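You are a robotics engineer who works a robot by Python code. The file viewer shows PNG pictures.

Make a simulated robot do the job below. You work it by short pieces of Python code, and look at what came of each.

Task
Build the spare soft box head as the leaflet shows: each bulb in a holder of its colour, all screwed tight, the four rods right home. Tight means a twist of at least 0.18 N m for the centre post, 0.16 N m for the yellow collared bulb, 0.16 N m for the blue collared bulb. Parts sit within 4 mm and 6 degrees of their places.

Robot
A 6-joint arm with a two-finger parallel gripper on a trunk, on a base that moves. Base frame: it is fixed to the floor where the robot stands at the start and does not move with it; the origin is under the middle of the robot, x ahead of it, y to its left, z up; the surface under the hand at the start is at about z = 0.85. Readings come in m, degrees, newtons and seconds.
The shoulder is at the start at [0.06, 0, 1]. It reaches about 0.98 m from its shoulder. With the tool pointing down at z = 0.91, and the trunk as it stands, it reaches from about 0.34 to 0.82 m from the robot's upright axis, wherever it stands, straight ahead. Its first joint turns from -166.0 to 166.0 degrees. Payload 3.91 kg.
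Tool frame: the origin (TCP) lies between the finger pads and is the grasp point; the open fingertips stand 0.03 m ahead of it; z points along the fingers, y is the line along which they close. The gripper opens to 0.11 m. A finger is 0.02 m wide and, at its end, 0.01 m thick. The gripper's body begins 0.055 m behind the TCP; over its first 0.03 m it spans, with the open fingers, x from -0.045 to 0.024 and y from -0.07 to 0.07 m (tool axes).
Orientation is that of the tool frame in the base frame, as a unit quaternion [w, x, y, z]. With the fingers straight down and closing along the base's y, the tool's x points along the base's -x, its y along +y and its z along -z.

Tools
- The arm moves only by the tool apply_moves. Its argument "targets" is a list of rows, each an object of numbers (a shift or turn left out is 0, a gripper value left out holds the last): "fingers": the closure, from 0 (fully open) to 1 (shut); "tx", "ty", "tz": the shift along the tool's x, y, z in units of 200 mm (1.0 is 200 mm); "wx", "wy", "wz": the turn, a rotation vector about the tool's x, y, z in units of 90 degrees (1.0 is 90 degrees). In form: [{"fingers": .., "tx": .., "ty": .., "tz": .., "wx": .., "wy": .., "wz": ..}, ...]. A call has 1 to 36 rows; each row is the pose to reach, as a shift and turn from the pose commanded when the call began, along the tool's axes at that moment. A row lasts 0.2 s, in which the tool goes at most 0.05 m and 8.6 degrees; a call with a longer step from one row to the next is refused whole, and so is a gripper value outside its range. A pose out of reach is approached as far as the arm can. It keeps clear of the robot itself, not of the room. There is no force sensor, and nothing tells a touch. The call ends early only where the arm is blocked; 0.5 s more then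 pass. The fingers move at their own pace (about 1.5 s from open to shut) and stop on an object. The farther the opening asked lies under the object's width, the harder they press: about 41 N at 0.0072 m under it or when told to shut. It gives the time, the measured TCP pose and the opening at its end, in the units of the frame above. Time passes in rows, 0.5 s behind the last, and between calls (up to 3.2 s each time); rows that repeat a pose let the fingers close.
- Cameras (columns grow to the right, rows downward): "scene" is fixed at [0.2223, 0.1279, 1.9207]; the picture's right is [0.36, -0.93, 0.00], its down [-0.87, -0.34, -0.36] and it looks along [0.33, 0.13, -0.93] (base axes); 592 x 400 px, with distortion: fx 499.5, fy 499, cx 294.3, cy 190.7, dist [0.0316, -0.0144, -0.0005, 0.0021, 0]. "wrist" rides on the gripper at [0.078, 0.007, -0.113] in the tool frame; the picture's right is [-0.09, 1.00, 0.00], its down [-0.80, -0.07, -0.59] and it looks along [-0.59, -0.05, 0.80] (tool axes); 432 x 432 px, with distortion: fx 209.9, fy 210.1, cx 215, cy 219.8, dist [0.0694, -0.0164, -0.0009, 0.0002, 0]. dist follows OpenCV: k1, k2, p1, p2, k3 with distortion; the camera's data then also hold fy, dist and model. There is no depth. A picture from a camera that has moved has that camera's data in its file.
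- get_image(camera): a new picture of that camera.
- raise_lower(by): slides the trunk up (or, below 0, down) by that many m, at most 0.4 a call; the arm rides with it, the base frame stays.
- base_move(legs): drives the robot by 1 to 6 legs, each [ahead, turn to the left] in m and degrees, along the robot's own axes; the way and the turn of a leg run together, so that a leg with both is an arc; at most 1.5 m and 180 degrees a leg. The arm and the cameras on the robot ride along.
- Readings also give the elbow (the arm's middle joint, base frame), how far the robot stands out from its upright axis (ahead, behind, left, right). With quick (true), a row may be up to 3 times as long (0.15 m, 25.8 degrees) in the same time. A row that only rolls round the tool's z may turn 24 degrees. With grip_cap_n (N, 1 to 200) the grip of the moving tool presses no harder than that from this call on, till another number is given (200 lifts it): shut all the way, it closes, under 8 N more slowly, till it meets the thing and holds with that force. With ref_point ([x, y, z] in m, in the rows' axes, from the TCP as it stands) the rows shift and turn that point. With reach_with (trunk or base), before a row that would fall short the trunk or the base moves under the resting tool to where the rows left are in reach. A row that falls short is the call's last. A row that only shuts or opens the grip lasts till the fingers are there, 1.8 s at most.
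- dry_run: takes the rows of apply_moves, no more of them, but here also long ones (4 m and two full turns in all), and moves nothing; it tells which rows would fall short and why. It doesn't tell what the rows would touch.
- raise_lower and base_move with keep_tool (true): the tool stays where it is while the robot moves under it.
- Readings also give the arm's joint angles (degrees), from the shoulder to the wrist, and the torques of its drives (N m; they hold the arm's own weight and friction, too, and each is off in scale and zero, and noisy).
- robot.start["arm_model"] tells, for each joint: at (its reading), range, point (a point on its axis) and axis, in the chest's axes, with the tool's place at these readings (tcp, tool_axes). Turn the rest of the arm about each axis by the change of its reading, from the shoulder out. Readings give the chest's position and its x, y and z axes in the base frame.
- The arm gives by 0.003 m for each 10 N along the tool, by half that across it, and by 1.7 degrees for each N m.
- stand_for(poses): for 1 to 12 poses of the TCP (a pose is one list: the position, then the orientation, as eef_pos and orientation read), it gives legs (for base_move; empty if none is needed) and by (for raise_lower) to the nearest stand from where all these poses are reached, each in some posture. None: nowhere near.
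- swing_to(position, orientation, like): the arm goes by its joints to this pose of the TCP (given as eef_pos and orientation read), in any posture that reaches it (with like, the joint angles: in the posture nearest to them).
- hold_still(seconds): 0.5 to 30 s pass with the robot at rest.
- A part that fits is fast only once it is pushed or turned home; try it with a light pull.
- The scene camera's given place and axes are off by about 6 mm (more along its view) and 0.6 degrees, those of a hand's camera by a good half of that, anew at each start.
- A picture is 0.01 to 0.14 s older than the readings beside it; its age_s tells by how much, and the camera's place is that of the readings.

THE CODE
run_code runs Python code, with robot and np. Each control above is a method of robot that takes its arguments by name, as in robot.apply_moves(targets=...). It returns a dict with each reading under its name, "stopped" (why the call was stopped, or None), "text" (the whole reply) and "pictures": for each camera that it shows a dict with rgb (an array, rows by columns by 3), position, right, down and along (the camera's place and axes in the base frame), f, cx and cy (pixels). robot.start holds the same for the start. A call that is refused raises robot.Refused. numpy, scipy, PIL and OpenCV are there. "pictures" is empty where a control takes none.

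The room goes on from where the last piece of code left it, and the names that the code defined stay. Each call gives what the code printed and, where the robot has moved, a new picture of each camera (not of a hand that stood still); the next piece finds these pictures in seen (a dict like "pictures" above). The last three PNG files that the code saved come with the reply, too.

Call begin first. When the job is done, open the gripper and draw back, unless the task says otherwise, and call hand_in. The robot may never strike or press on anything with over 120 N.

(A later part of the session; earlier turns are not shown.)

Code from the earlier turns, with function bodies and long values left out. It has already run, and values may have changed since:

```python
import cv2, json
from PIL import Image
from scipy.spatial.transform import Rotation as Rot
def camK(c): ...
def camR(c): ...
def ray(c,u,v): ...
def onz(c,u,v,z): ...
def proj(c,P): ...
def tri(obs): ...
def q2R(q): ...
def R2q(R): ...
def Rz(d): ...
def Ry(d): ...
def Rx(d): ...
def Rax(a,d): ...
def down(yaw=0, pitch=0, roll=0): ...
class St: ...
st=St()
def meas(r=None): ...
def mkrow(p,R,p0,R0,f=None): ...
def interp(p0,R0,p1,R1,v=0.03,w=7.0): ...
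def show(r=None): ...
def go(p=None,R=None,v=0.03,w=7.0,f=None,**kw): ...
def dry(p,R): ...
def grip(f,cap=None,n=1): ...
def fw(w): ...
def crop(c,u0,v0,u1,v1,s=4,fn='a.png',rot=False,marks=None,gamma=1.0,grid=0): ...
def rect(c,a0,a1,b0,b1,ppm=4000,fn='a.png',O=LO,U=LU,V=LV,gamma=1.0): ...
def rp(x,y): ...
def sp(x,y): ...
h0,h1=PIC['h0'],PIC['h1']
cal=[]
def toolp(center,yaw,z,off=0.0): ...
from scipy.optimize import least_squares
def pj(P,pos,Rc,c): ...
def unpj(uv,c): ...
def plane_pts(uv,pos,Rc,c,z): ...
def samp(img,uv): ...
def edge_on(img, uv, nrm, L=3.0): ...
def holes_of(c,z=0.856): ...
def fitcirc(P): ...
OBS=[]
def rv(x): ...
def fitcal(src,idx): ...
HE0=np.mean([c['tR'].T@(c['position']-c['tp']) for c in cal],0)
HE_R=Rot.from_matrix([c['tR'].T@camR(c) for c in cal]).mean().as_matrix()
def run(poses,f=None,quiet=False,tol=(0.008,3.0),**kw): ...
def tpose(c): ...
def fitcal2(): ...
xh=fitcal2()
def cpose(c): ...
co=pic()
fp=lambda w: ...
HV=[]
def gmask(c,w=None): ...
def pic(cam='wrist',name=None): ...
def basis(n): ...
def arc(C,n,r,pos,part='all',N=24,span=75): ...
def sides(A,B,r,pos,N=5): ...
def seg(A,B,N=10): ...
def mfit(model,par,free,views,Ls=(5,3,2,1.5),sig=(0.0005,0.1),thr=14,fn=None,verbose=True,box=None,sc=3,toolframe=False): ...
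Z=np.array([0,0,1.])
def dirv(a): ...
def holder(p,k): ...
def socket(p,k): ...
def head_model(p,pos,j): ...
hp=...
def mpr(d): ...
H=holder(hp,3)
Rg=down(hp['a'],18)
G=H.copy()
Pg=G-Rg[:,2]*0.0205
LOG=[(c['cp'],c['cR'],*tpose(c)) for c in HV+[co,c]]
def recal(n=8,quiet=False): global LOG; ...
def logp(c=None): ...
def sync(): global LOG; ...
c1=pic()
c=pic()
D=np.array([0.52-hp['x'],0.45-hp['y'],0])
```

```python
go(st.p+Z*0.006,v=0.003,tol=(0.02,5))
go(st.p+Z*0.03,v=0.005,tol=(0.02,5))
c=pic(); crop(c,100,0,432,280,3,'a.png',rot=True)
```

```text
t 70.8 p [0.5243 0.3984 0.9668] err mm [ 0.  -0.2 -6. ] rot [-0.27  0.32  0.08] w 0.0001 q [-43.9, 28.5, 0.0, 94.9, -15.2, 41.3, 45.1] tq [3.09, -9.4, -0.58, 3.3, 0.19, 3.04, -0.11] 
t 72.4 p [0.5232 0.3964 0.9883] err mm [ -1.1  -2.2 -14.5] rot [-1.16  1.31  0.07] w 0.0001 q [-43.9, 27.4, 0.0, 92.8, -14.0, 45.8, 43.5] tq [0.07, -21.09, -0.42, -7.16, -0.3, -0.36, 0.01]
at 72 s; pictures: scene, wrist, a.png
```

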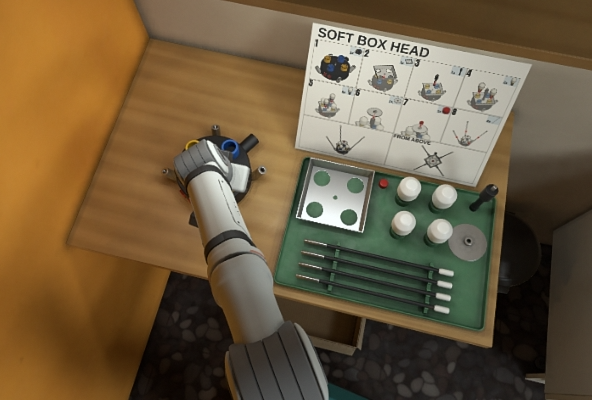

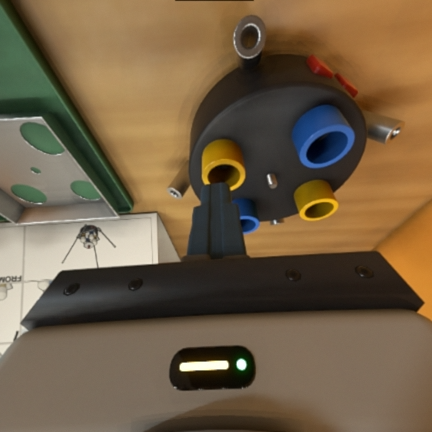

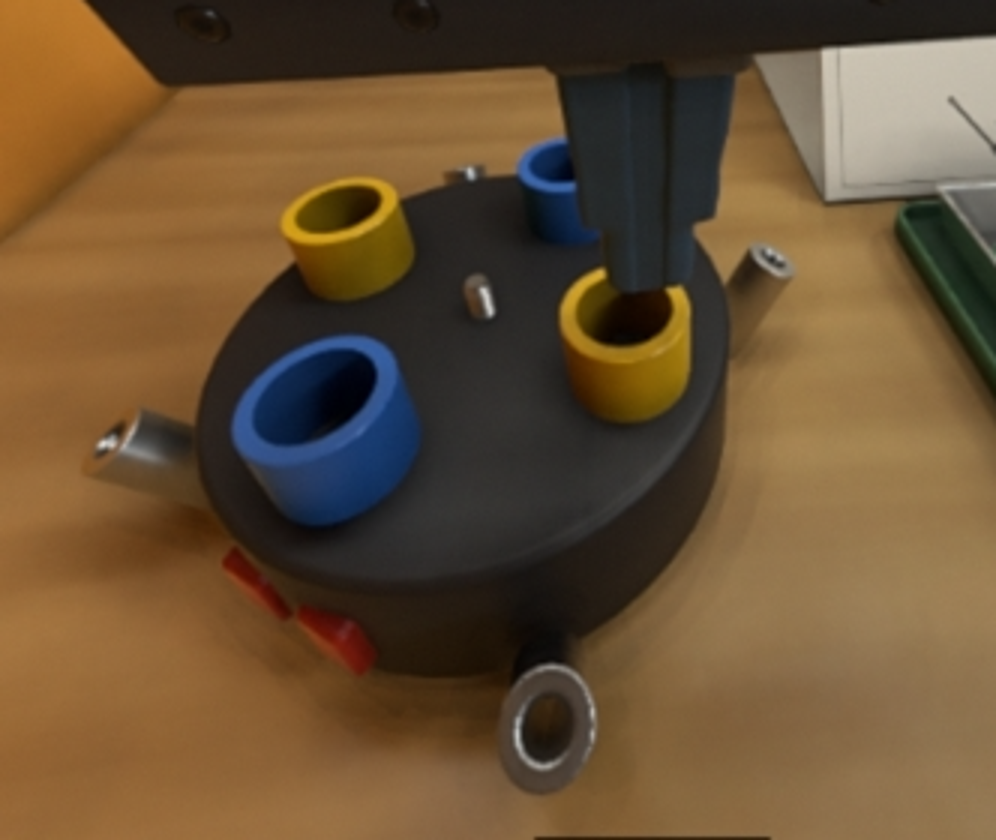

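```python
sync()
go([0.50,0.43,1.02],down(20,5),f=0.0); c=pic(); logp(c); V=[c]
go([0.52,0.44,1.02],down(80,0)); c=pic(); logp(c); V.append(c)
go([0.52,0.44,1.02],down(-40,0)); c=pic(); logp(c); V.append(c)
recal()
def cray(c,u,v):
    pos,Rc=cpose(c); d=Rc@unpj([[u,v]],c)[0]; return pos,d/np.linalg.norm(d)
def conz(c,u,v,z):
    o,d=cray(c,u,v); return o+d*(z-o[2])/d[2]
def ctri(obs):
    A=np.zeros((3,3));b=np.zeros(3);rs=[]
    for c,u,v in obs:
        o,d=cray(c,u,v);M=np.eye(3)-np.outer(d,d);A+=M;b+=M@o;rs.append((o,M))
    P=np.linalg.solve(A,b)
    return P,[round(float(np.linalg.norm(M@(P-o)))*1000,1) for o,M in rs]
def cproj(c,P): return pj(np.array(P),*cpose(c),c)
def blobs(c,col,z):
    hsv=cv2.cvtColor(np.ascontiguousarray(c['rgb']),cv2.COLOR_RGB2HSV); h,s,v=[hsv[...,i].astype(int) for i in range(3)]
    m={'blue':(h>100)&(h<120)&(s>150)&(v>60),'yellow':(h>18)&(h<32)&(s>215)&(v>70),'red':((h<6)|(h>174))&(s>160)&(v>60)}[col]&(gmask(c)==0)
    n,lab,stt,cen=cv2.connectedComponentsWithStats(m.astype(np.uint8))
    return [(conz(c,*cen[i],z),stt[i,4]) for i in range(1,n) if stt[i,4]>100]
bl=blobs(V[0],'blue',0.928); print(bl)
B=[b[0] for b in sorted(bl,key=lambda b:-b[1])[:2]]; B.sort(key=lambda b:b[0])
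hp.update(x=(B[0][0]+B[1][0])/2,y=(B[0][1]+B[1][1])/2,a=np.degrees(np.arctan2(*(B[1]-B[0])[1::-1])))
hp=mfit(head_model,hp,['x','y','a'],V,Ls=(6,4,3))
hp=mfit(head_model,hp,['x','y','a','zt','zd','zb'],V,Ls=(2,1.5),fn='a.png',sc=2.3)
```

```text
t 73.5 p [0.4996 0.429  1.0203] err mm [-0.4 -1.   0.3] rot [ 0.05  0.   -0.05] w 0.0663 q [-45.0, 31.2, 0.0, 79.8, -2.4, 64.4, 26.0] tq [-0.11, -23.03, -0.74, -7.25, -0.2, -0.35, 0.01] 
t 76.2 p [0.5194 0.4403 1.0193] err mm [-0.6  0.3 -0.7] rot [-0.16  0.01 -0.3 ] w 0.1093 q [-43.8, 37.2, 0.0, 69.6, -0.1, 73.4, -35.9] tq [0.53, -25.11, -0.35, -7.16, -0.15, -0.19, 0.01] 
t 80.1 p [0.5202 0.4414 1.0199] err mm [ 0.2  1.4 -0.1] rot [-0.4  -0.1  -0.24] w 0.1093 q [-43.9, 37.2, 0.0, 69.5, -0.4, 73.4, 84.3] tq [0.79, -24.52, -0.65, -7.54, -0.1, -0.15, -0.08] 
recal 3 [-0.1  0.3  0. ] [-0.18 -0.02 -0.23]
[(array([0.4989, 0.4665, 0.928 ]), np.int32(499)), (array([0.6014, 0.4318, 0.928 ]), np.int32(427))]
{'x': (np.float64(0.5565), np.float64(0.35)), 'y': (np.float64(0.4563), np.float64(0.36)), 'a': (np.float64(-22.31), np.float64(0.08))} n [204, 238, 218] rms 0.55
{'x': (np.float64(0.5566), np.float64(0.35)), 'y': (np.float64(0.4563), np.float64(0.36)), 'a': (np.float64(-22.32), np.float64(0.08)), 'zt': (np.float64(0.9377), np.float64(0.36)), 'zd': (np.float64(0.9122), np.float64(0.41)), 'zb': (np.float64(0.8526), np.float64(1.6))} n [204, 245, 244] rms 0.39
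at 80 s; pictures: scene, wrist, a.png
```

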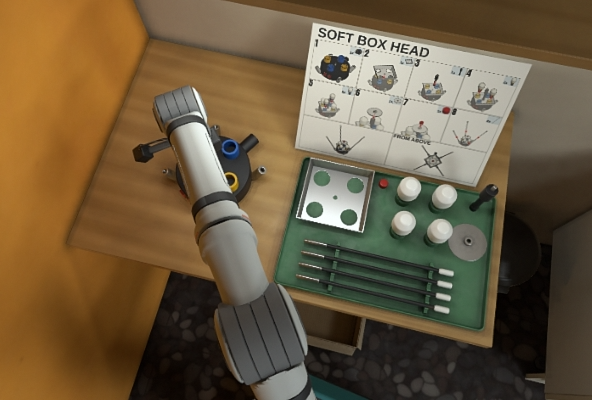

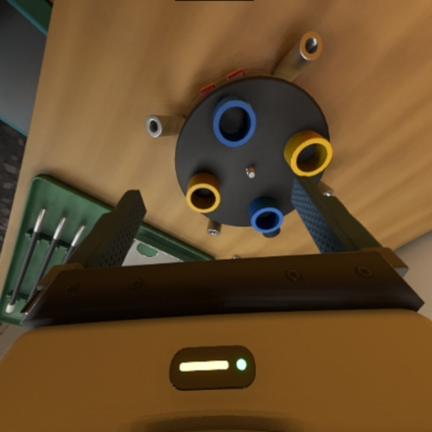

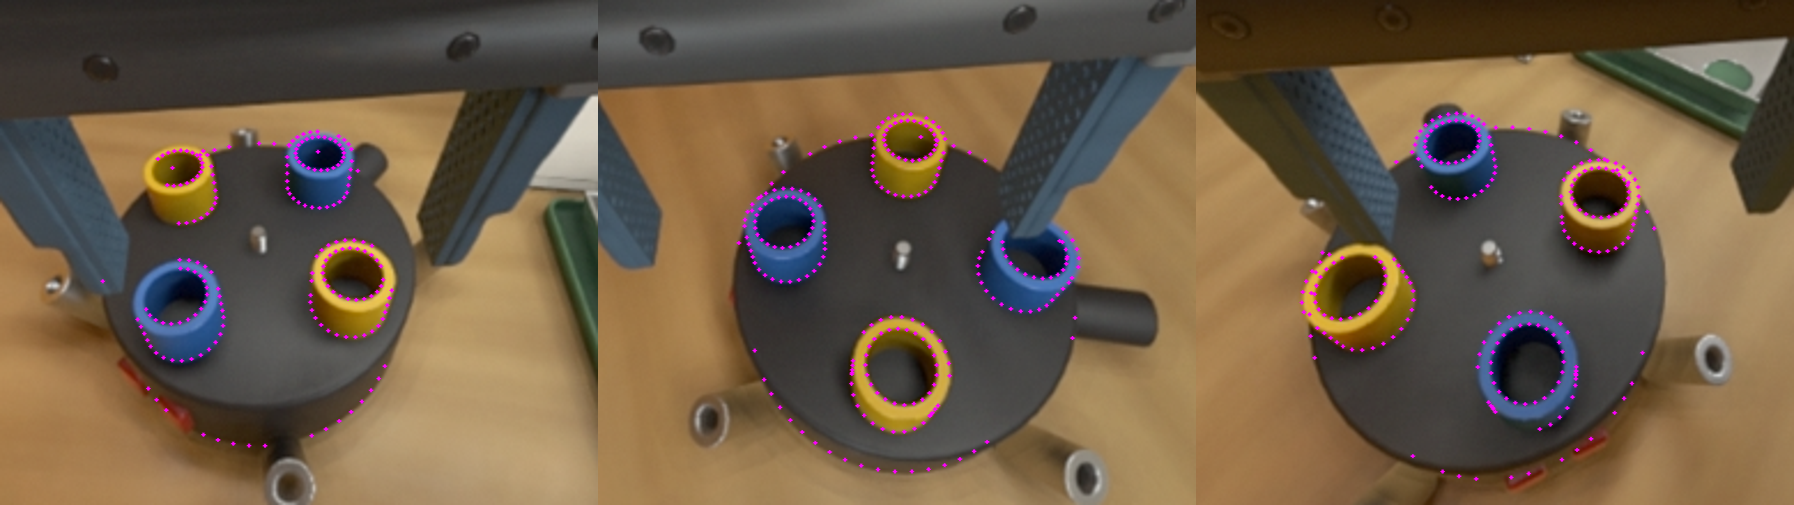

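```python
H=holder(hp,2); a0=hp['a']
Pg=np.array([H[0],H[1],0.946])
go(Pg+Z*0.06,down(a0),f=fw(0.06)); logp()
go(Pg,down(a0),v=0.012); logp()
grip(1.0,n=2)
C0=np.array([hp['x'],hp['y'],0.946]); C1=np.array([0.535,0.428,0.946]); a1=8.5
path=[]
for s in np.linspace(0,1,19)[1:]:
    a=a0+(a1-a0)*s; path.append((C0+(C1-C0)*s+0.055*dirv(a+180),down(a)))
run(path[:6],tol=(0.008,3))
print(st.last['grip_width'])
if st.last['grip_width']>0.033: run(path[6:],tol=(0.008,3))
c=pic()
```

```text
t 81.4 p [0.5057 0.4775 1.0055] err mm [-0.2  0.4 -0.5] rot [-0.02 -0.11 -0.17] w 0.0597 q [-47.0, 40.3, 0.0, 66.3, -0.1, 73.4, 69.5] tq [0.87, -26.56, -0.51, -7.0, -0.01, -0.23, 0.02] 
t 82.7 p [0.5068 0.4776 0.946 ] err mm [0.9 0.5 0. ] rot [-0.22  0.04 -0.28] w 0.0597 q [-46.8, 43.0, 0.0, 71.0, -0.1, 66.0, 69.5] tq [0.9, -25.97, -0.48, -7.15, -0.08, -0.3, -0.03] 
t 83.9 p [0.5089 0.4761 0.946 ] err mm [ 3. -1.  0.] rot [-0.22  0.04 -0.28] w 0.036 q [-46.8, 42.9, 0.0, 71.0, -0.1, 66.1, 69.5] tq [-0.6, -25.96, -0.51, -6.35, 0.17, 0.32, -0.02] 
t 85.5 p [0.4949 0.4589 0.9461] err mm [-0.7  0.6  0.1] rot [0.   0.   0.11] w 0.036 q [-46.5, 39.7, 0.0, 76.9, 0.1, 63.4, 58.5] tq [3.94, -25.07, -0.6, -6.64, -0.58, 1.0, 0.26] 
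0.036
t 88.2 p [0.4795 0.4219 0.9466] err mm [-1.1  2.   0.6] rot [ 0.    0.   -0.01] w 0.036 q [-45.1, 34.5, 0.0, 86.4, 0.1, 59.2, 36.6] tq [3.49, -23.13, -0.35, -6.31, -1.22, 0.41, -0.05]
at 88 s; pictures: scene, wrist
```

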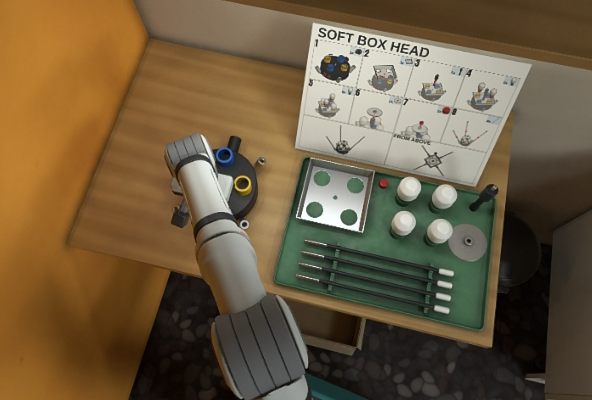

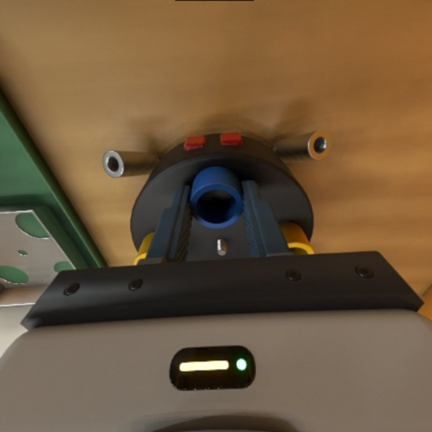

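```python
grip(fw(0.06))
go(st.p+Z*0.06,v=0.02); logp()
grip(0.0)
hp.update(x=0.535,y=0.428,a=8.5)
V=[]
for yaw,z in [(-82,1.01),(-37,1.0),(8,1.01),(53,1.0),(98,1.01)]:
    go(toolp([0.535,0.428],yaw,z,-0.01),down(yaw),quiet=True); c=pic(); logp(c); V.append(c)
recal()
hp=mfit(head_model,hp,['x','y','a'],V,Ls=(7,4,3))
hp=mfit(head_model,hp,['x','y','a','zt','zd','ro','ri'],V,Ls=(2,1.5),fn='a.png',sc=2.3)
```

```text
t 89.0 p [0.4808 0.4192 0.9455] err mm [ 0.2 -0.7 -0.5] rot [-0.01  0.11 -0.01] w 0.0595 q [-44.9, 34.4, 0.0, 86.6, 0.0, 59.1, 36.3] tq [0.6, -23.98, -0.92, -6.82, -0.01, -0.22, -0.06] 
t 90.1 p [0.48   0.4185 1.0053] err mm [-0.6 -1.4 -0.7] rot [-0.01  0.11 -0.01] w 0.0595 q [-44.9, 31.0, 0.0, 82.4, 0.0, 66.7, 36.3] tq [0.93, -22.36, -0.93, -7.43, -0.05, -0.08, -0.05] 
t 91.0 p [0.4804 0.4186 1.0049] err mm [-0.2 -1.3 -1.1] rot [-0.01  0.11 -0.01] w 0.1098 q [-44.9, 31.1, 0.0, 82.3, 0.0, 66.7, 36.3] tq [0.45, -22.74, -0.32, -7.17, -0.04, -0.15, -0.07] 
recal 8 [-0.2 -0.4 -0.2] [-0.05 -0.01 -0.06]
{'x': (np.float64(0.5313), np.float64(0.26)), 'y': (np.float64(0.43), np.float64(0.26)), 'a': (np.float64(8.95), np.float64(0.06))} n [234, 235, 242, 244, 240] rms 0.48
{'x': (np.float64(0.5313), np.float64(0.26)), 'y': (np.float64(0.43), np.float64(0.26)), 'a': (np.float64(8.94), np.float64(0.06)), 'zt': (np.float64(0.938), np.float64(0.26)), 'zd': (np.float64(0.9124), np.float64(0.29)), 'ro': (np.float64(0.0178), np.float64(0.04)), 'ri': (np.float64(0.0132), np.float64(0.03))} n [242, 254, 248, 252, 247] rms 0.37
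at 101 s; pictures: scene, wrist, a.png
```

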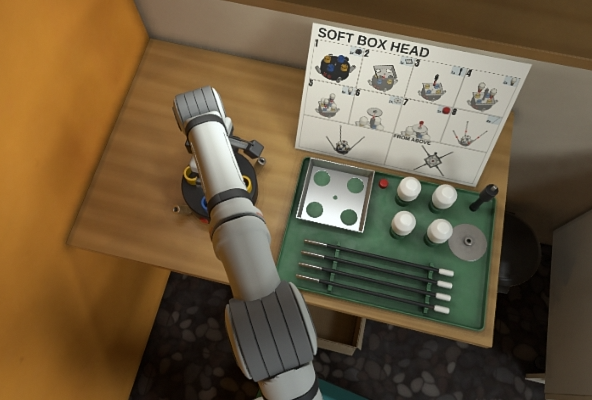

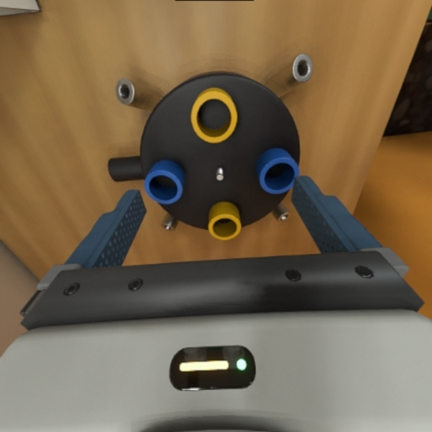

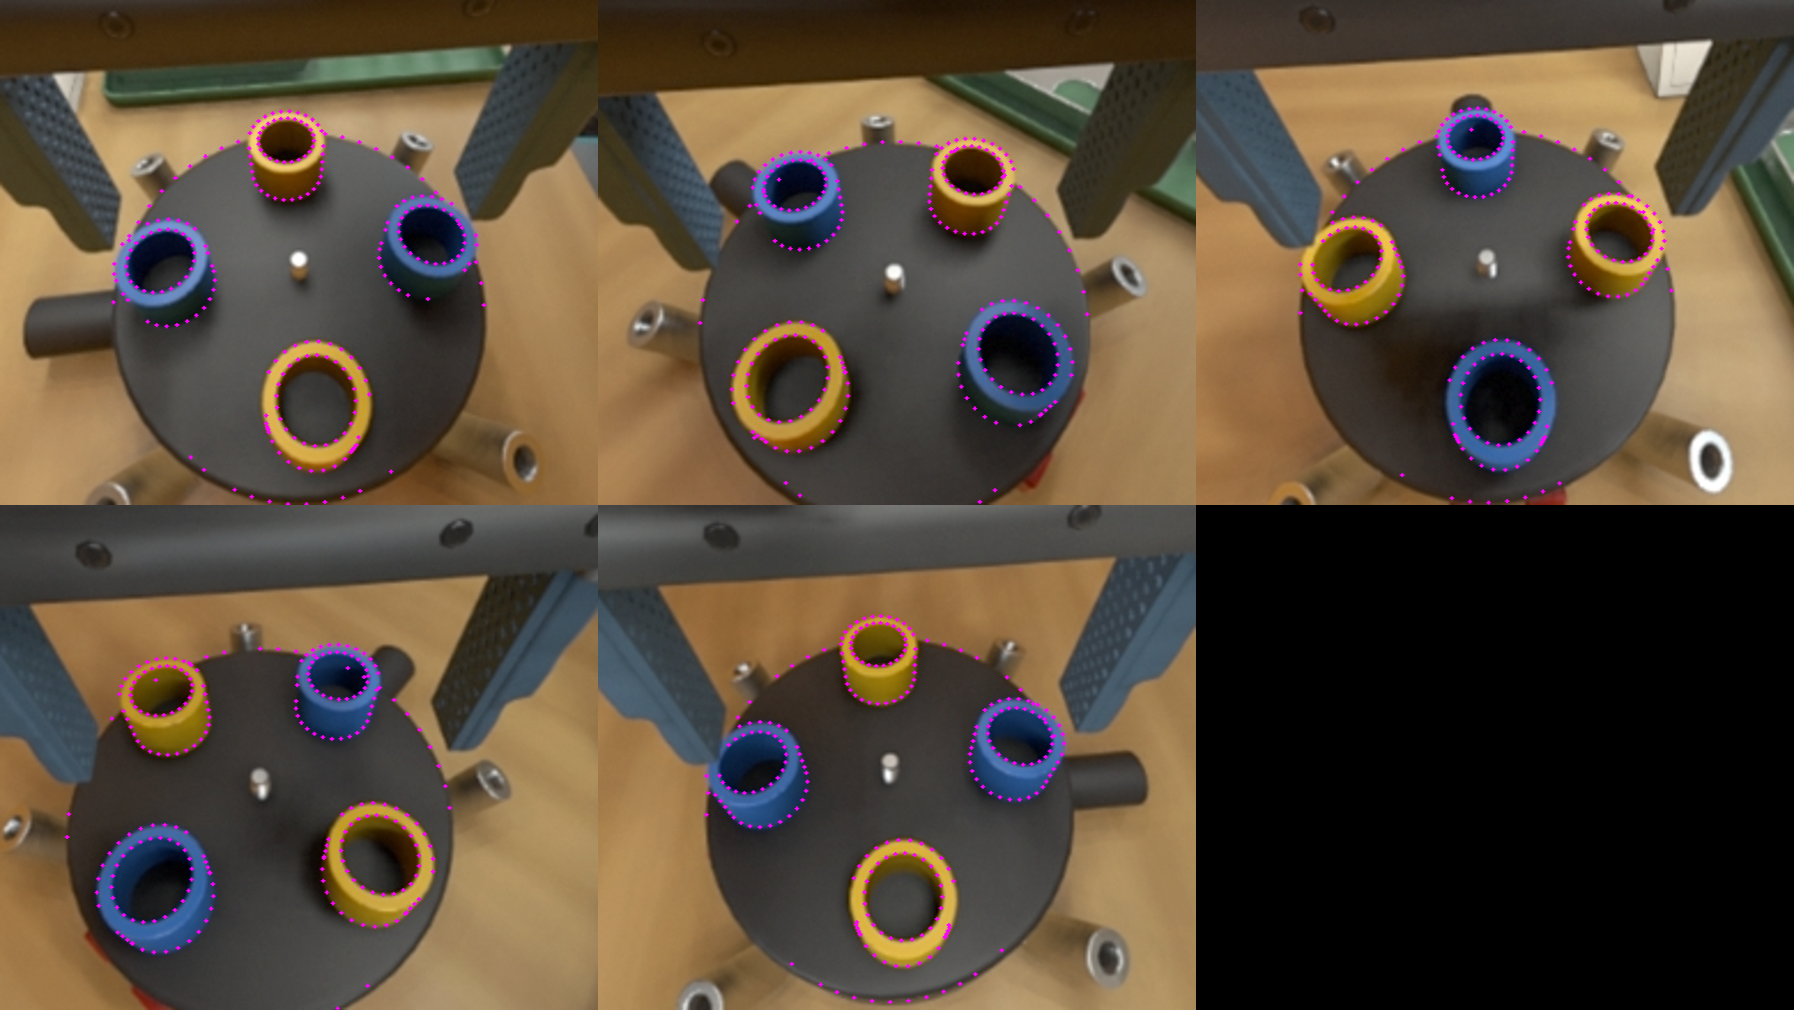

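```python
HV2=V
hp0=dict(x=0.6231,y=0.6212,a=8.78)
def sock_model(p,pos,j):
    q=dict(p)
    if j>=5: q.update(x=p['x0'],y=p['y0'],a=p['a0'])
    cs=head_model(q,pos,j); C=np.array([q['x'],q['y'],0])
    for k in range(4):
        M,n=socket(q,k); e=dirv(q['a']+45+90*k); v=pos-C; v[2]=0
        if e@v/np.linalg.norm(v)<-0.3: continue
        view=(pos-M)/np.linalg.norm(pos-M)
        cs+=[arc(M,n,p['so'],pos,'all'),arc(M,n,p['si'],pos,'all',16)]
        if view@n<0.9: cs+=[sides(M-n*0.03,M-n*0.004,p['so'],pos,6)]
    cs+=[arc(C+Z*p['zu'],Z,p['ru'],pos,'far',12),sides(C+Z*(p['zd']+.002),C+Z*(p['zu']-.002),p['ru'],pos,3),arc(C+Z*p['zd'],Z,p['ru'],pos,'near',8,50)]
    return cs
q=dict(hp,x0=0.6231,y0=0.6212,a0=8.78,zu=0.926,ru=0.0035)
q=mfit(sock_model,q,['x0','y0','Rs','zs','zu'],V+HV+[h0,h1],Ls=(4,3))
q=mfit(sock_model,q,['x','y','a','x0','y0','a0','zt','zd','Rs','zs','at','so','si','zu','ru'],V+HV+[h0,h1],Ls=(2,1.5,1.5))
hq=q
ims=[]
for j in (0,2,5,6,7,9):
    c=(V+HV+[h0,h1])[j]; P=np.vstack([a for a,b in sock_model(q,cpose(c)[0],j)[18:]]); ims.append(crop(c,90,30,350,250,2.3,None,True,pj(P,*mfit.cams[j],c)))
Image.fromarray(np.vstack([np.hstack(ims[:3]),np.hstack(ims[3:])])).save('a.png')
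def refl_model(p,pos,j):
    C=np.array([p['x'],p['y'],p['z']]); cs=[]; R=Rz(p['a'])
    if 'ax' in p: R=Rx(p['ax'])@Ry(p['ay'])@R
    n=R[:,2]
    for k in range(4):
        Rk=R@Rz(90*k)
        cs.append(arc(C+Rk@np.array([1,1,0])*0.055/np.sqrt(2),n,p['rh'],pos))
        cs.append(seg(C+Rk@np.array([p['wt'],-0.85*p['wt'],p['h']]),C+Rk@np.array([p['wt'],0.85*p['wt'],p['h']])))
        nin=Rk@np.array([-p['h'],0,p['wt']-p['wb']])
        if nin@(pos-C-Rk[:,0]*p['wb'])>0: cs.append(seg(C+Rk@np.array([p['wb'],-0.8*p['wb'],0]),C+Rk@np.array([p['wb'],0.8*p['wb'],0])))
    cs.append(arc(C,n,p['rc'],pos,N=10))
    return cs
rf=dict(x=0.612,y=0.1868,z=0.8567,a=8.63,rh=0.019,rc=0.0049,wt=0.073,wb=0.063,h=0.025)
rf=mfit(refl_model,rf,['wt','wb','h'],cal[:12:2],Ls=(6,4))
rf=mfit(refl_model,rf,['x','y','z','a','rh','rc','wt','wb','h'],cal,Ls=(3,2,1.5),fn='b.png',sc=2.3,box=(240,220))
```

```text
{'x0': (np.float64(0.6232), np.float64(0.29)), 'y0': (np.float64(0.6212), np.float64(0.29)), 'Rs': (np.float64(0.1068), np.float64(0.07)), 'zs': (np.float64(0.8996), np.float64(0.15)), 'zu': (np.float64(0.9255), np.float64(0.27))} n [335, 383, 344, 385, 332, 389, 342, 321, 259, 279] rms 0.66
{'x': (np.float64(0.5313), np.float64(0.26)), 'y': (np.float64(0.43), np.float64(0.26)), 'a': (np.float64(8.97), np.float64(0.05)), 'x0': (np.float64(0.6233), np.float64(0.3)), 'y0': (np.float64(0.6212), np.float64(0.29)), 'a0': (np.float64(8.85), np.float64(0.06)), 'zt': (np.float64(0.938), np.float64(0.19)), 'zd': (np.float64(0.9121), np.float64(0.21)), 'Rs': (np.float64(0.1073), np.float64(0.06)), 'zs': (np.float64(0.9001), np.float64(0.22)), 'at': (np.float64(29.02), np.float64(0.35)), 'so': (np.float64(0.0098), np.float64(0.04)), 'si': (np.float64(0.0052), np.float64(0.05)), 'zu': (np.float64(0.926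), np.float64(0.36)), 'ru': (np.float64(0.0032), np.float64(0.11))} n [343, 398, 349, 379, 352, 369, 337, 327, 254, 300] rms 0.43
{'wt': (np.float64(0.074), np.float64(0.08)), 'wb': (np.float64(0.0649), np.float64(0.06)), 'h': (np.float64(0.0249), np.float64(0.26))} n [185, 186, 185, 180, 182, 184] rms 0.38
{'x': (np.float64(0.6121), np.float64(0.17)), 'y': (np.float64(0.1868), np.float64(0.17)), 'z': (np.float64(0.8562), np.float64(0.21)), 'a': (np.float64(8.62), np.float64(0.04)), 'rh': (np.float64(0.019), np.float64(0.03)), 'rc': (np.float64(0.0048), np.float64(0.07)), 'wt': (np.float64(0.074), np.float64(0.06)), 'wb': (np.float64(0.065), np.float64(0.05)), 'h': (np.float64(0.025), np.float64(0.17))} n [179, 180, 185, 185, 181, 162, 181, 179, 180, 186, 185, 184, 184, 167, 182] rms 0.28
at 101 s; pictures: a.png, b.png
```

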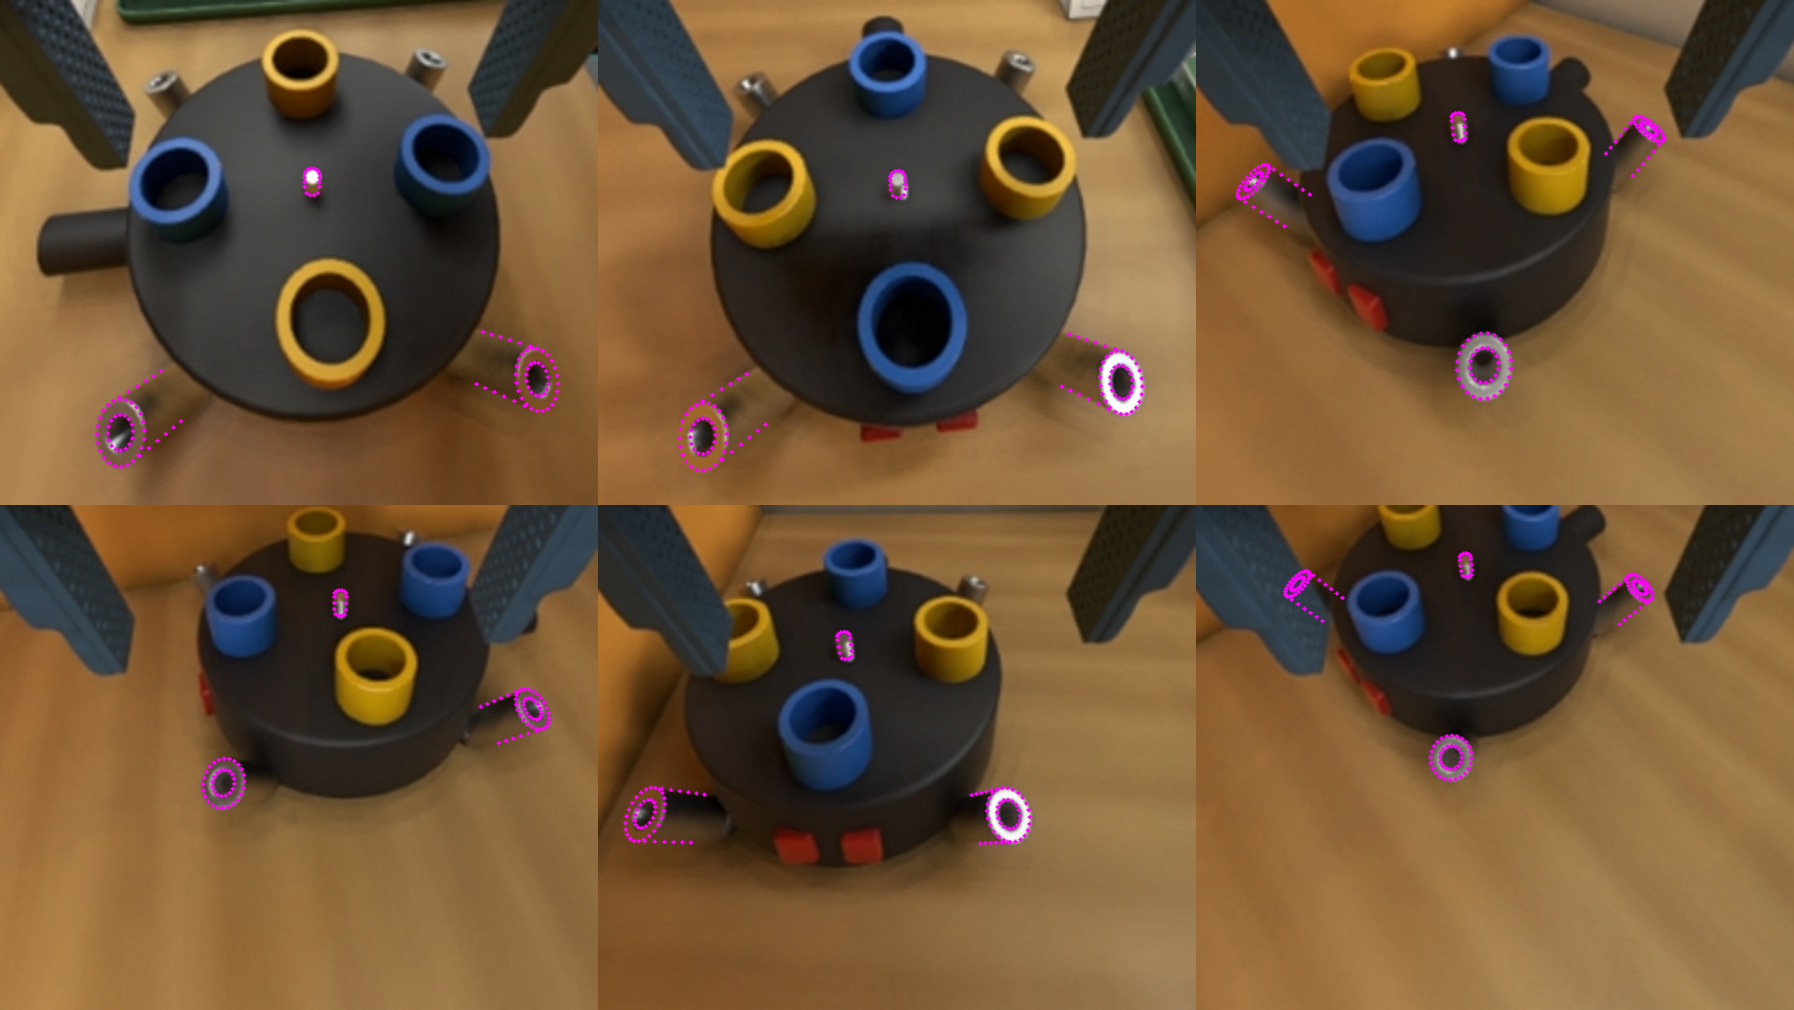

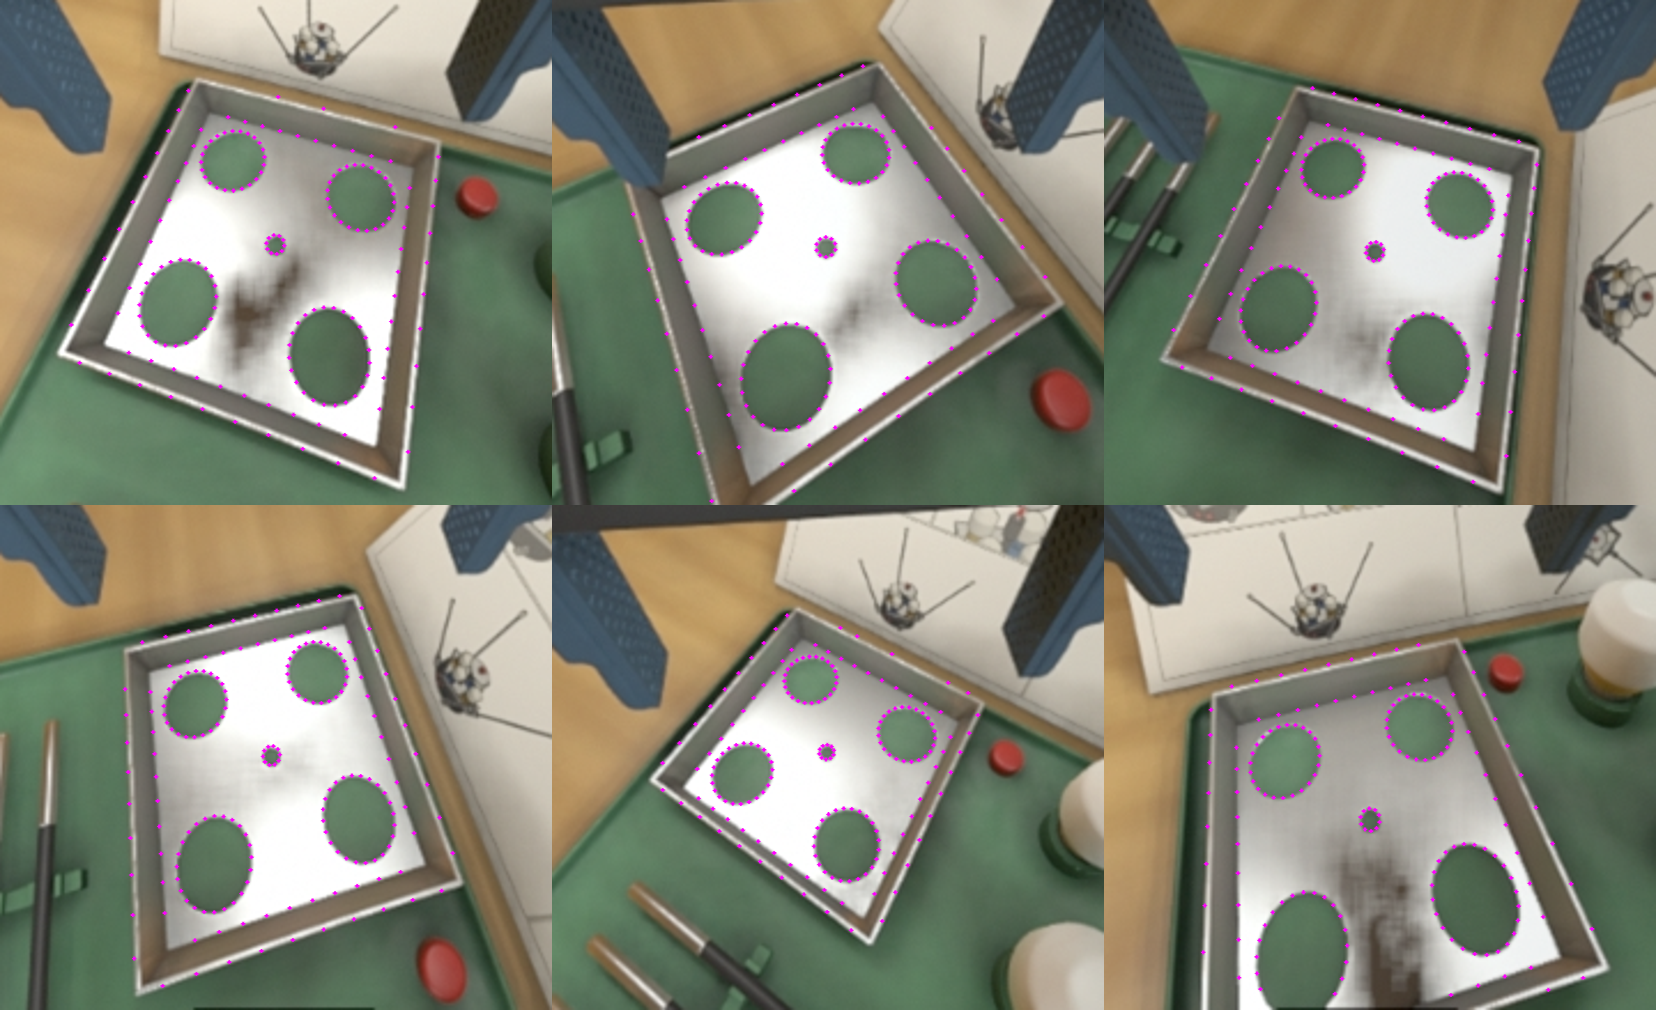

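```python
hp.update({k:hq[k] for k in ['x','y','a','zt','zd','Rs','zs','at','so','si','zu','ru']})
HC=lambda: np.array([hp['x'],hp['y'],0])
P=HC()+0.045*dirv(hp['a']+225)
go(P+Z*1.0,down(hp['a']+45),f=1.0); grip(1.0,cap=20)
go(P+Z*0.955,v=0.012)
for z in [0.948,0.946,0.944,0.942,0.940,0.938]:
    go(P+Z*z,v=0.002)
    if meas()[0][2]-z>0.0035: break
c=pic()
go(P+Z*1.0,v=0.015)
```

```text
t 103.3 p [0.5061 0.3925 1.0001] err mm [ 1.3 -1.1  0.1] rot [-0.15 -0.21 -0.22] w 0.0107 q [-41.5, 31.4, 0.0, 82.6, -0.2, 65.9, -12.2] tq [0.8, -22.73, -0.65, -7.56, 0.0, -0.13, -0.08] 
t 103.6 p [0.5054 0.3942 1.0003] err mm [0.6 0.6 0.3] rot [-0.2  -0.1  -0.12] w 0.0002 q [-41.6, 31.5, 0.0, 82.5, -0.2, 66.0, -12.3] tq [0.69, -22.12, -0.68, -7.51, -0.06, -0.12, -0.07] 
t 104.9 p [0.5047 0.3935 0.9548] err mm [-0.1 -0.1 -0.2] rot [-0.2  -0.1   0.03] w 0.0002 q [-41.5, 33.9, 0.0, 85.9, -0.2, 60.3, -12.3] tq [1.01, -23.45, -0.48, -6.71, -0.1, -0.28, -0.08] 
t 105.9 p [0.5047 0.3937 0.9482] err mm [-0.1  0.1  0.2] rot [-0.1  -0.05  0.03] w 0.0002 q [-41.5, 34.2, 0.0, 86.4, -0.2, 59.3, -12.3] tq [0.6, -23.22, -0.45, -6.7, -0.06, -0.23, -0.03] 
t 106.4 p [0.5053 0.3938 0.9463] err mm [0.5 0.2 0.3] rot [-0.1  -0.05  0.03] w 0.0002 q [-41.5, 34.3, 0.0, 86.5, -0.2, 59.2, -12.3] tq [0.5, -22.9, -0.83, -6.79, -0.06, -0.22, -0.05] 
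t 106.9 p [0.506  0.3937 0.9445] err mm [1.2 0.1 0.5] rot [-0.1  -0.05  0.03] w 0.0002 q [-41.5, 34.4, 0.0, 86.5, -0.2, 59.0, -12.3] tq [0.61, -22.96, -0.71, -6.61, -0.08, -0.25, -0.03] 
t 107.4 p [0.504  0.3935 0.9422] err mm [-0.8 -0.1  0.2] rot [-0.1  -0.05  0.03] w 0.0002 q [-41.6, 34.5, 0.0, 86.8, -0.2, 58.6, -12.3] tq [0.43, -23.19, -0.81, -6.86, -0.07, -0.25, -0.02] 
t 107.9 p [0.5052 0.3933 0.941 ] err mm [ 0.4 -0.3  1. ] rot [-0.1  -0.05  0.03] w 0.0002 q [-41.6, 34.6, 0.0, 86.9, -0.2, 58.5, -12.3] tq [0.57, -23.0, -0.76, -6.63, -0.04, -0.23, -0.03] 
t 108.3 p [0.5048 0.3931 0.9399] err mm [-0.  -0.5  1.9] rot [-0.1  -0.05  0.03] w 0.0002 q [-41.6, 34.7, 0.0, 86.9, -0.2, 58.3, -12.3] tq [0.7, -21.46, -0.62, -5.52, 0.02, -0.26, -0.1] 
t 109.7 p [0.5047 0.3928 0.9989] err mm [-0.1 -0.8 -1.1] rot [ 0.   -0.26  0.03] w 0.0002 q [-41.6, 31.2, 0.0, 83.0, -0.2, 65.7, -12.3] tq [0.77, -21.64, -0.71, -6.93, -0.05, -0.14, -0.08]
at 110 s; pictures: scene, wrist
```

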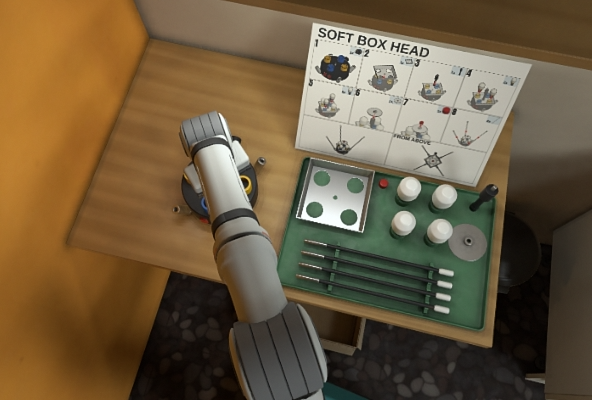

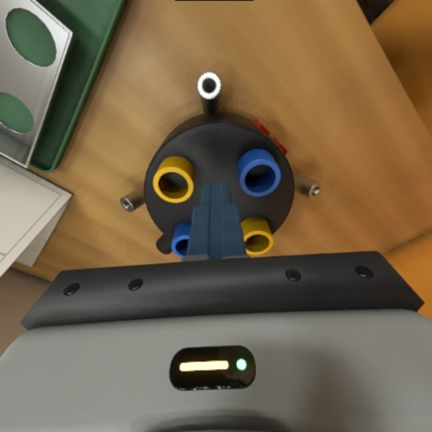

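```python
def fitcal3():
    TP=[tpose(c) for c in cal]
    def res(x):
        per={}
        for j,k,pts in OBS:
            pt,Rt=TP[j]; pos,Rc=pt+Rt@(HE0+x[:3]), Rt@rv(x[3:6])@HE_R
            P=plane_pts(pts,pos,Rc,cal[j],x[8])
            ce=x[6:8]+(0 if k==0 else x[10]*np.array([np.cos(x[9]+np.pi/2*(k-1)),np.sin(x[9]+np.pi/2*(k-1))]))
            cc,r=fitcirc(P); per.setdefault(j,[]).append((cc-ce)*1000)
        o=[]
        for j,v in per.items():
            v=np.array(v); m=v.mean(0); o+=list(m/0.45)+list(((v-m)/0.15).ravel())
        return np.r_[o,x[:3]*1000/3,np.degrees(x[3:6])/0.35,(x[8]-0.8543)/0.0004,(x[10]-0.055)/0.0001]
    s=least_squares(res,xh,x_scale=1e-3); x=s.x
    print('rms',np.sqrt(np.mean(s.fun**2)).round(3),'HE',(HE0+x[:3]),'rot',np.degrees(x[3:6]),'C',x[6:9],np.degrees(x[9]),x[10]); return x
x3=fitcal3(); CT=HE0+x3[:3]; CR=rv(x3[3:6])@HE_R
hp['Rh']=0.055
hp=mfit(head_model,hp,['x','y','a','zt','zd','zb'],HV2,Ls=(3,2,1.5))
rf=mfit(refl_model,rf,['x','y','z','a'],cal[::2],Ls=(3,2,1.5))
dz=hp['zt']-hq['zt']; hp['zs']=hq['zs']+dz; hp['zu']=hq['zu']+dz; print(mpr(hp))
# arm model for force estimates
AM=robot.start['arm_model']
def fk(q):
    R=np.eye(3); t=np.zeros(3); ax=[];pt=[]
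    for i in range(7):
        a=np.array(AM['axis'][i]); p=np.array(AM['point'][i])
        ax.append(R@a); pt.append(R@p+t)
        if np.linalg.norm(a)<.5: continue
        Ri=Rax(a,q[i]-AM['at'][i]); t=R@(p-Ri@p)+t; R=R@Ri
    return R@np.array(AM['tcp'])+t,R@np.array(AM['tool_axes']).T,np.array(ax),np.array(pt)
def force(r,r0):
    # force of the surroundings on the tool (base axes), from the change of the drives' torques
    p,R,ax,pt=fk(r['joint angles']); J=np.array([np.cross(ax[i],p-pt[i]) for i in range(7)])
    d=np.array(r['joint torques'])-np.array(r0['joint torques']); w=np.array([1/.6,1/.8,0,1/.35,1/.15,1/.15,0])
    return -np.linalg.lstsq(J*w[:,None],d*w,rcond=None)[0]
def wallgrip(C,an,tilt=15.5):
    e=dirv(an); zt=-e*np.sin(np.radians(tilt))-Z*np.cos(np.radians(tilt))
    xt=dirv(an-90); yt=np.cross(zt,xt); R=np.c_[xt,yt,zt]
    tip=C+e*(0.066+0.004*np.tan(np.radians(tilt)))+Z*0.004
    return tip-zt*0.03,R
Pg,Rg=wallgrip(np.array([rf['x'],rf['y'],rf['z']]),rf['a']+180); print(Pg,Rg)
go([0.54,0.25,1.02],down(-30),f=fw(0.022)); logp()
go(Pg-Rg[:,2]*0.06,Rg); c=pic(); logp(c); recal(6)
go(Pg-Rg[:,2]*0.035,Rg); c=pic()
crop(c,80,40,380,270,4,'a.png',rot=True)
```

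```text
rms 0.82 HE [ 0.0789  0.0058 -0.1073] rot [-0.142  -0.2044 -0.1569] C [0.612  0.1868 0.8547] 53.62250280106086 0.05498146484861431
{'x': (np.float64(0.5313), np.float64(0.26)), 'y': (np.float64(0.43), np.float64(0.26)), 'a': (np.float64(8.94), np.float64(0.06)), 'zt': (np.float64(0.9361), np.float64(0.25)), 'zd': (np.float64(0.9105), np.float64(0.29)), 'zb': (np.float64(0.8128), np.float64(7.13))} n [245, 254, 253, 255, 248] rms 0.37
{'x': (np.float64(0.6119), np.float64(0.24)), 'y': (np.float64(0.1866), np.float64(0.24)), 'z': (np.float64(0.8549), np.float64(0.22)), 'a': (np.float64(8.6), np.float64(0.05))} n [180, 185, 180, 181, 180, 185, 184, 182] rms 0.28
{'x': 0.5313, 'y': 0.43, 'a': 8.9419, 'Rh': 0.055, 'ro': 0.0178, 'ri': 0.0132, 'zt': 0.9361, 'zd': 0.9105, 'zb': 0.8128, 'Rb': 0.0799, 'Rs': 0.1073, 'zs': 0.8982, 'at': 29.0213, 'so': 0.0098, 'si': 0.0052, 'zu': 0.9241, 'ru': 0.0032}
[0.5376 0.1754 0.8878] [[-0.1496  0.9528  0.2642]
 [ 0.9887  0.1442  0.04  ]
 [ 0.      0.2672 -0.9636]]
t 112.5 p [0.5401 0.2501 1.0201] err mm [0.1 0.1 0.1] rot [ 0.22 -0.06 -0.27] w 0.0218 q [-27.4, 23.0, 0.0, 92.8, 0.3, 63.9, 57.4] tq [0.49, -19.1, -0.68, -7.16, -0.11, -0.13, -0.09] 
t 114.7 p [0.5224 0.1719 0.945 ] err mm [ 0.6 -1.1 -0.6] rot [-0.01 -0.15 -0.01] w 0.0218 q [-21.9, 16.1, 0.0, 118.0, -7.0, 30.7, 108.9] tq [0.99, -15.64, -0.5, -6.15, -0.11, -0.4, -0.06] 
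recal 6 [ 0.2 -0.1 -0.3] [ 0.08 -0.06 -0.01]
t 115.4 p [0.5283 0.1715 0.9204] err mm [-0.1 -2.5 -1.1] rot [-0.01 -0.15 -0.01] w 0.0218 q [-21.5, 19.2, 0.0, 118.3, -7.5, 27.5, 109.2] tq [0.78, -16.35, -0.65, -5.81, -0.2, -0.53, -0.05]
at 115 s; pictures: scene, wrist, a.png
```

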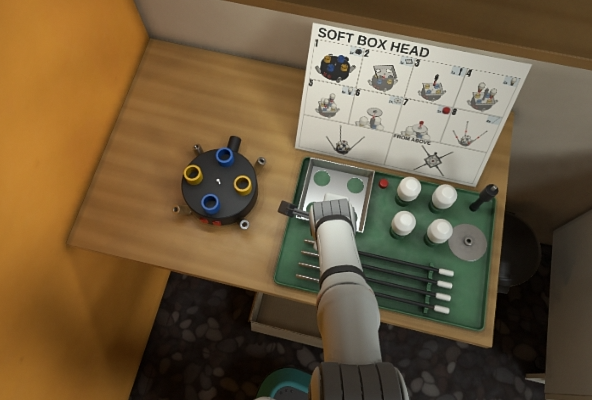

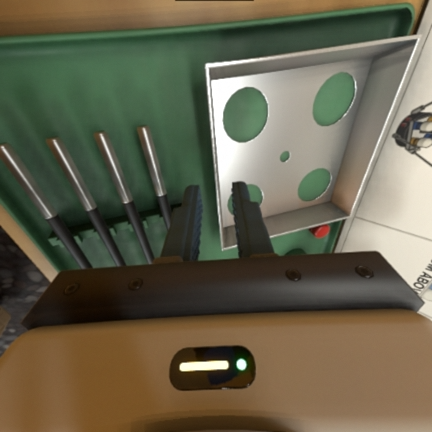

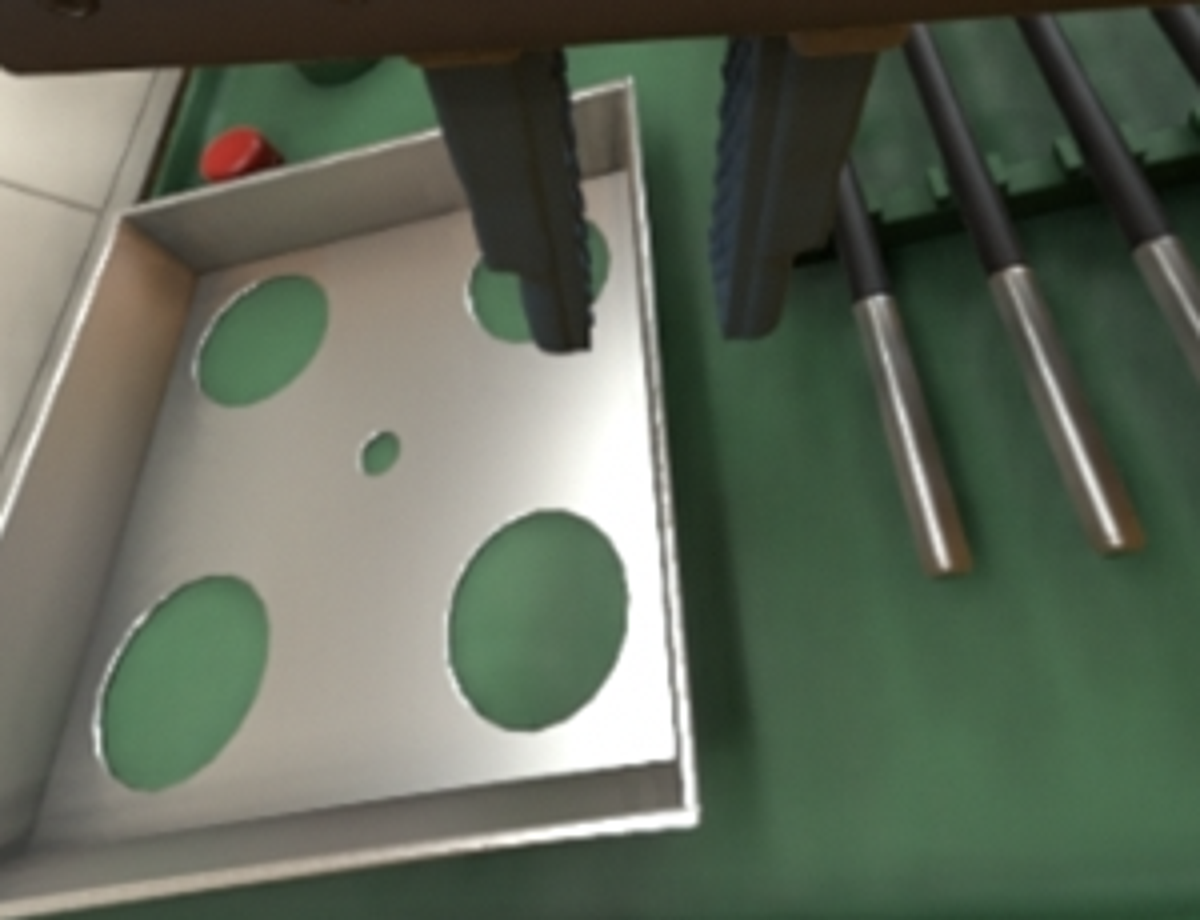

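```python
hp['zb']=0.855
grip(fw(0.012))
go(Pg-Rg[:,2]*0.002,Rg,v=0.007); r0=st.last
grip(1.0,cap=200,n=2); print(force(st.last,r0))
go(st.p+Z*0.02,v=0.005)
def inhand_refl(c,init=None,fn='a.png'):
    if init is None:
        p,R=Pg-Rg[:,2]*0.002,Rg
        Rr=R.T@Rz(rf['a']); t=R.T@(np.array([rf['x'],rf['y'],rf['z']])-p)
    else: t,Rr=init
    def model(p,pos,j):
        Rm=Rr@rv(np.radians([p['ax'],p['ay'],p['az']])); tm=t+np.array([p['x'],p['y'],p['z']])
        cs=refl_model(dict(rf,x=0,y=0,z=0,a=0),Rr.T@(pos-t),j)
        return [(a@Rm.T+tm,b@Rm.T) for a,b in cs]
    p=mfit(model,dict(x=0,y=0,z=0,ax=0,ay=0,az=0),['x','y','z','ax','ay','az'],[c],Ls=(5,3,2,1.5),sig=(1e-5,1e-3),toolframe=True,fn=fn,box=(330,260))
    return t+np.array([p['x'],p['y'],p['z']]),Rr@rv(np.radians([p['ax'],p['ay'],p['az']]))
c=pic(); IH=inhand_refl(c)
```

```text
t 116.1 p [0.5289 0.172  0.9209] err mm [ 0.5 -2.  -0.6] rot [-0.01 -0.15 -0.01] w 0.0121 q [-21.5, 19.2, 0.0, 118.4, -7.6, 27.4, 109.2] tq [0.55, -16.44, -0.69, -6.07, -0.07, -0.52, -0.01] 
t 117.6 p [0.5374 0.1748 0.8918] err mm [ 0.3 -0.5  2.1] rot [-0.01 -0.15 -0.01] w 0.0121 q [-21.5, 23.2, 0.0, 118.0, -8.7, 23.8, 110.4] tq [0.63, -18.42, -0.47, -5.22, -0.04, -0.55, -0.08] 
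t 118.3 p [0.5365 0.1761 0.8908] err mm [-0.6  0.8  1.1] rot [ 0.03 -0.8   0.07] w 0.0011 q [-21.6, 23.0, 0.0, 118.3, -9.2, 23.1, 110.9] tq [0.47, -16.99, -0.79, -4.64, -0.07, -0.27, 0.0] 
[0.4247 0.2297 1.8111]
t 119.6 p [0.5382 0.1757 0.9093] err mm [ 1.1  0.4 -0.4] rot [-0.11  0.08 -0.02] w 0.0011 q [-21.6, 21.2, 0.0, 117.0, -7.6, 26.9, 109.3] tq [0.4, -19.08, -0.47, -6.79, -0.2, -0.57, 0.01] 
{'x': (np.float64(0.001), np.float64(0.12)), 'y': (np.float64(-0.0012), np.float64(0.17)), 'z': (np.float64(0.0028), np.float64(0.43)), 'ax': (np.float64(0.03), np.float64(0.19)), 'ay': (np.float64(2.07), np.float64(0.25)), 'az': (np.float64(-0.04), np.float64(0.11))} n [126] rms 0.55
at 120 s; pictures: scene, wrist, a.png
```

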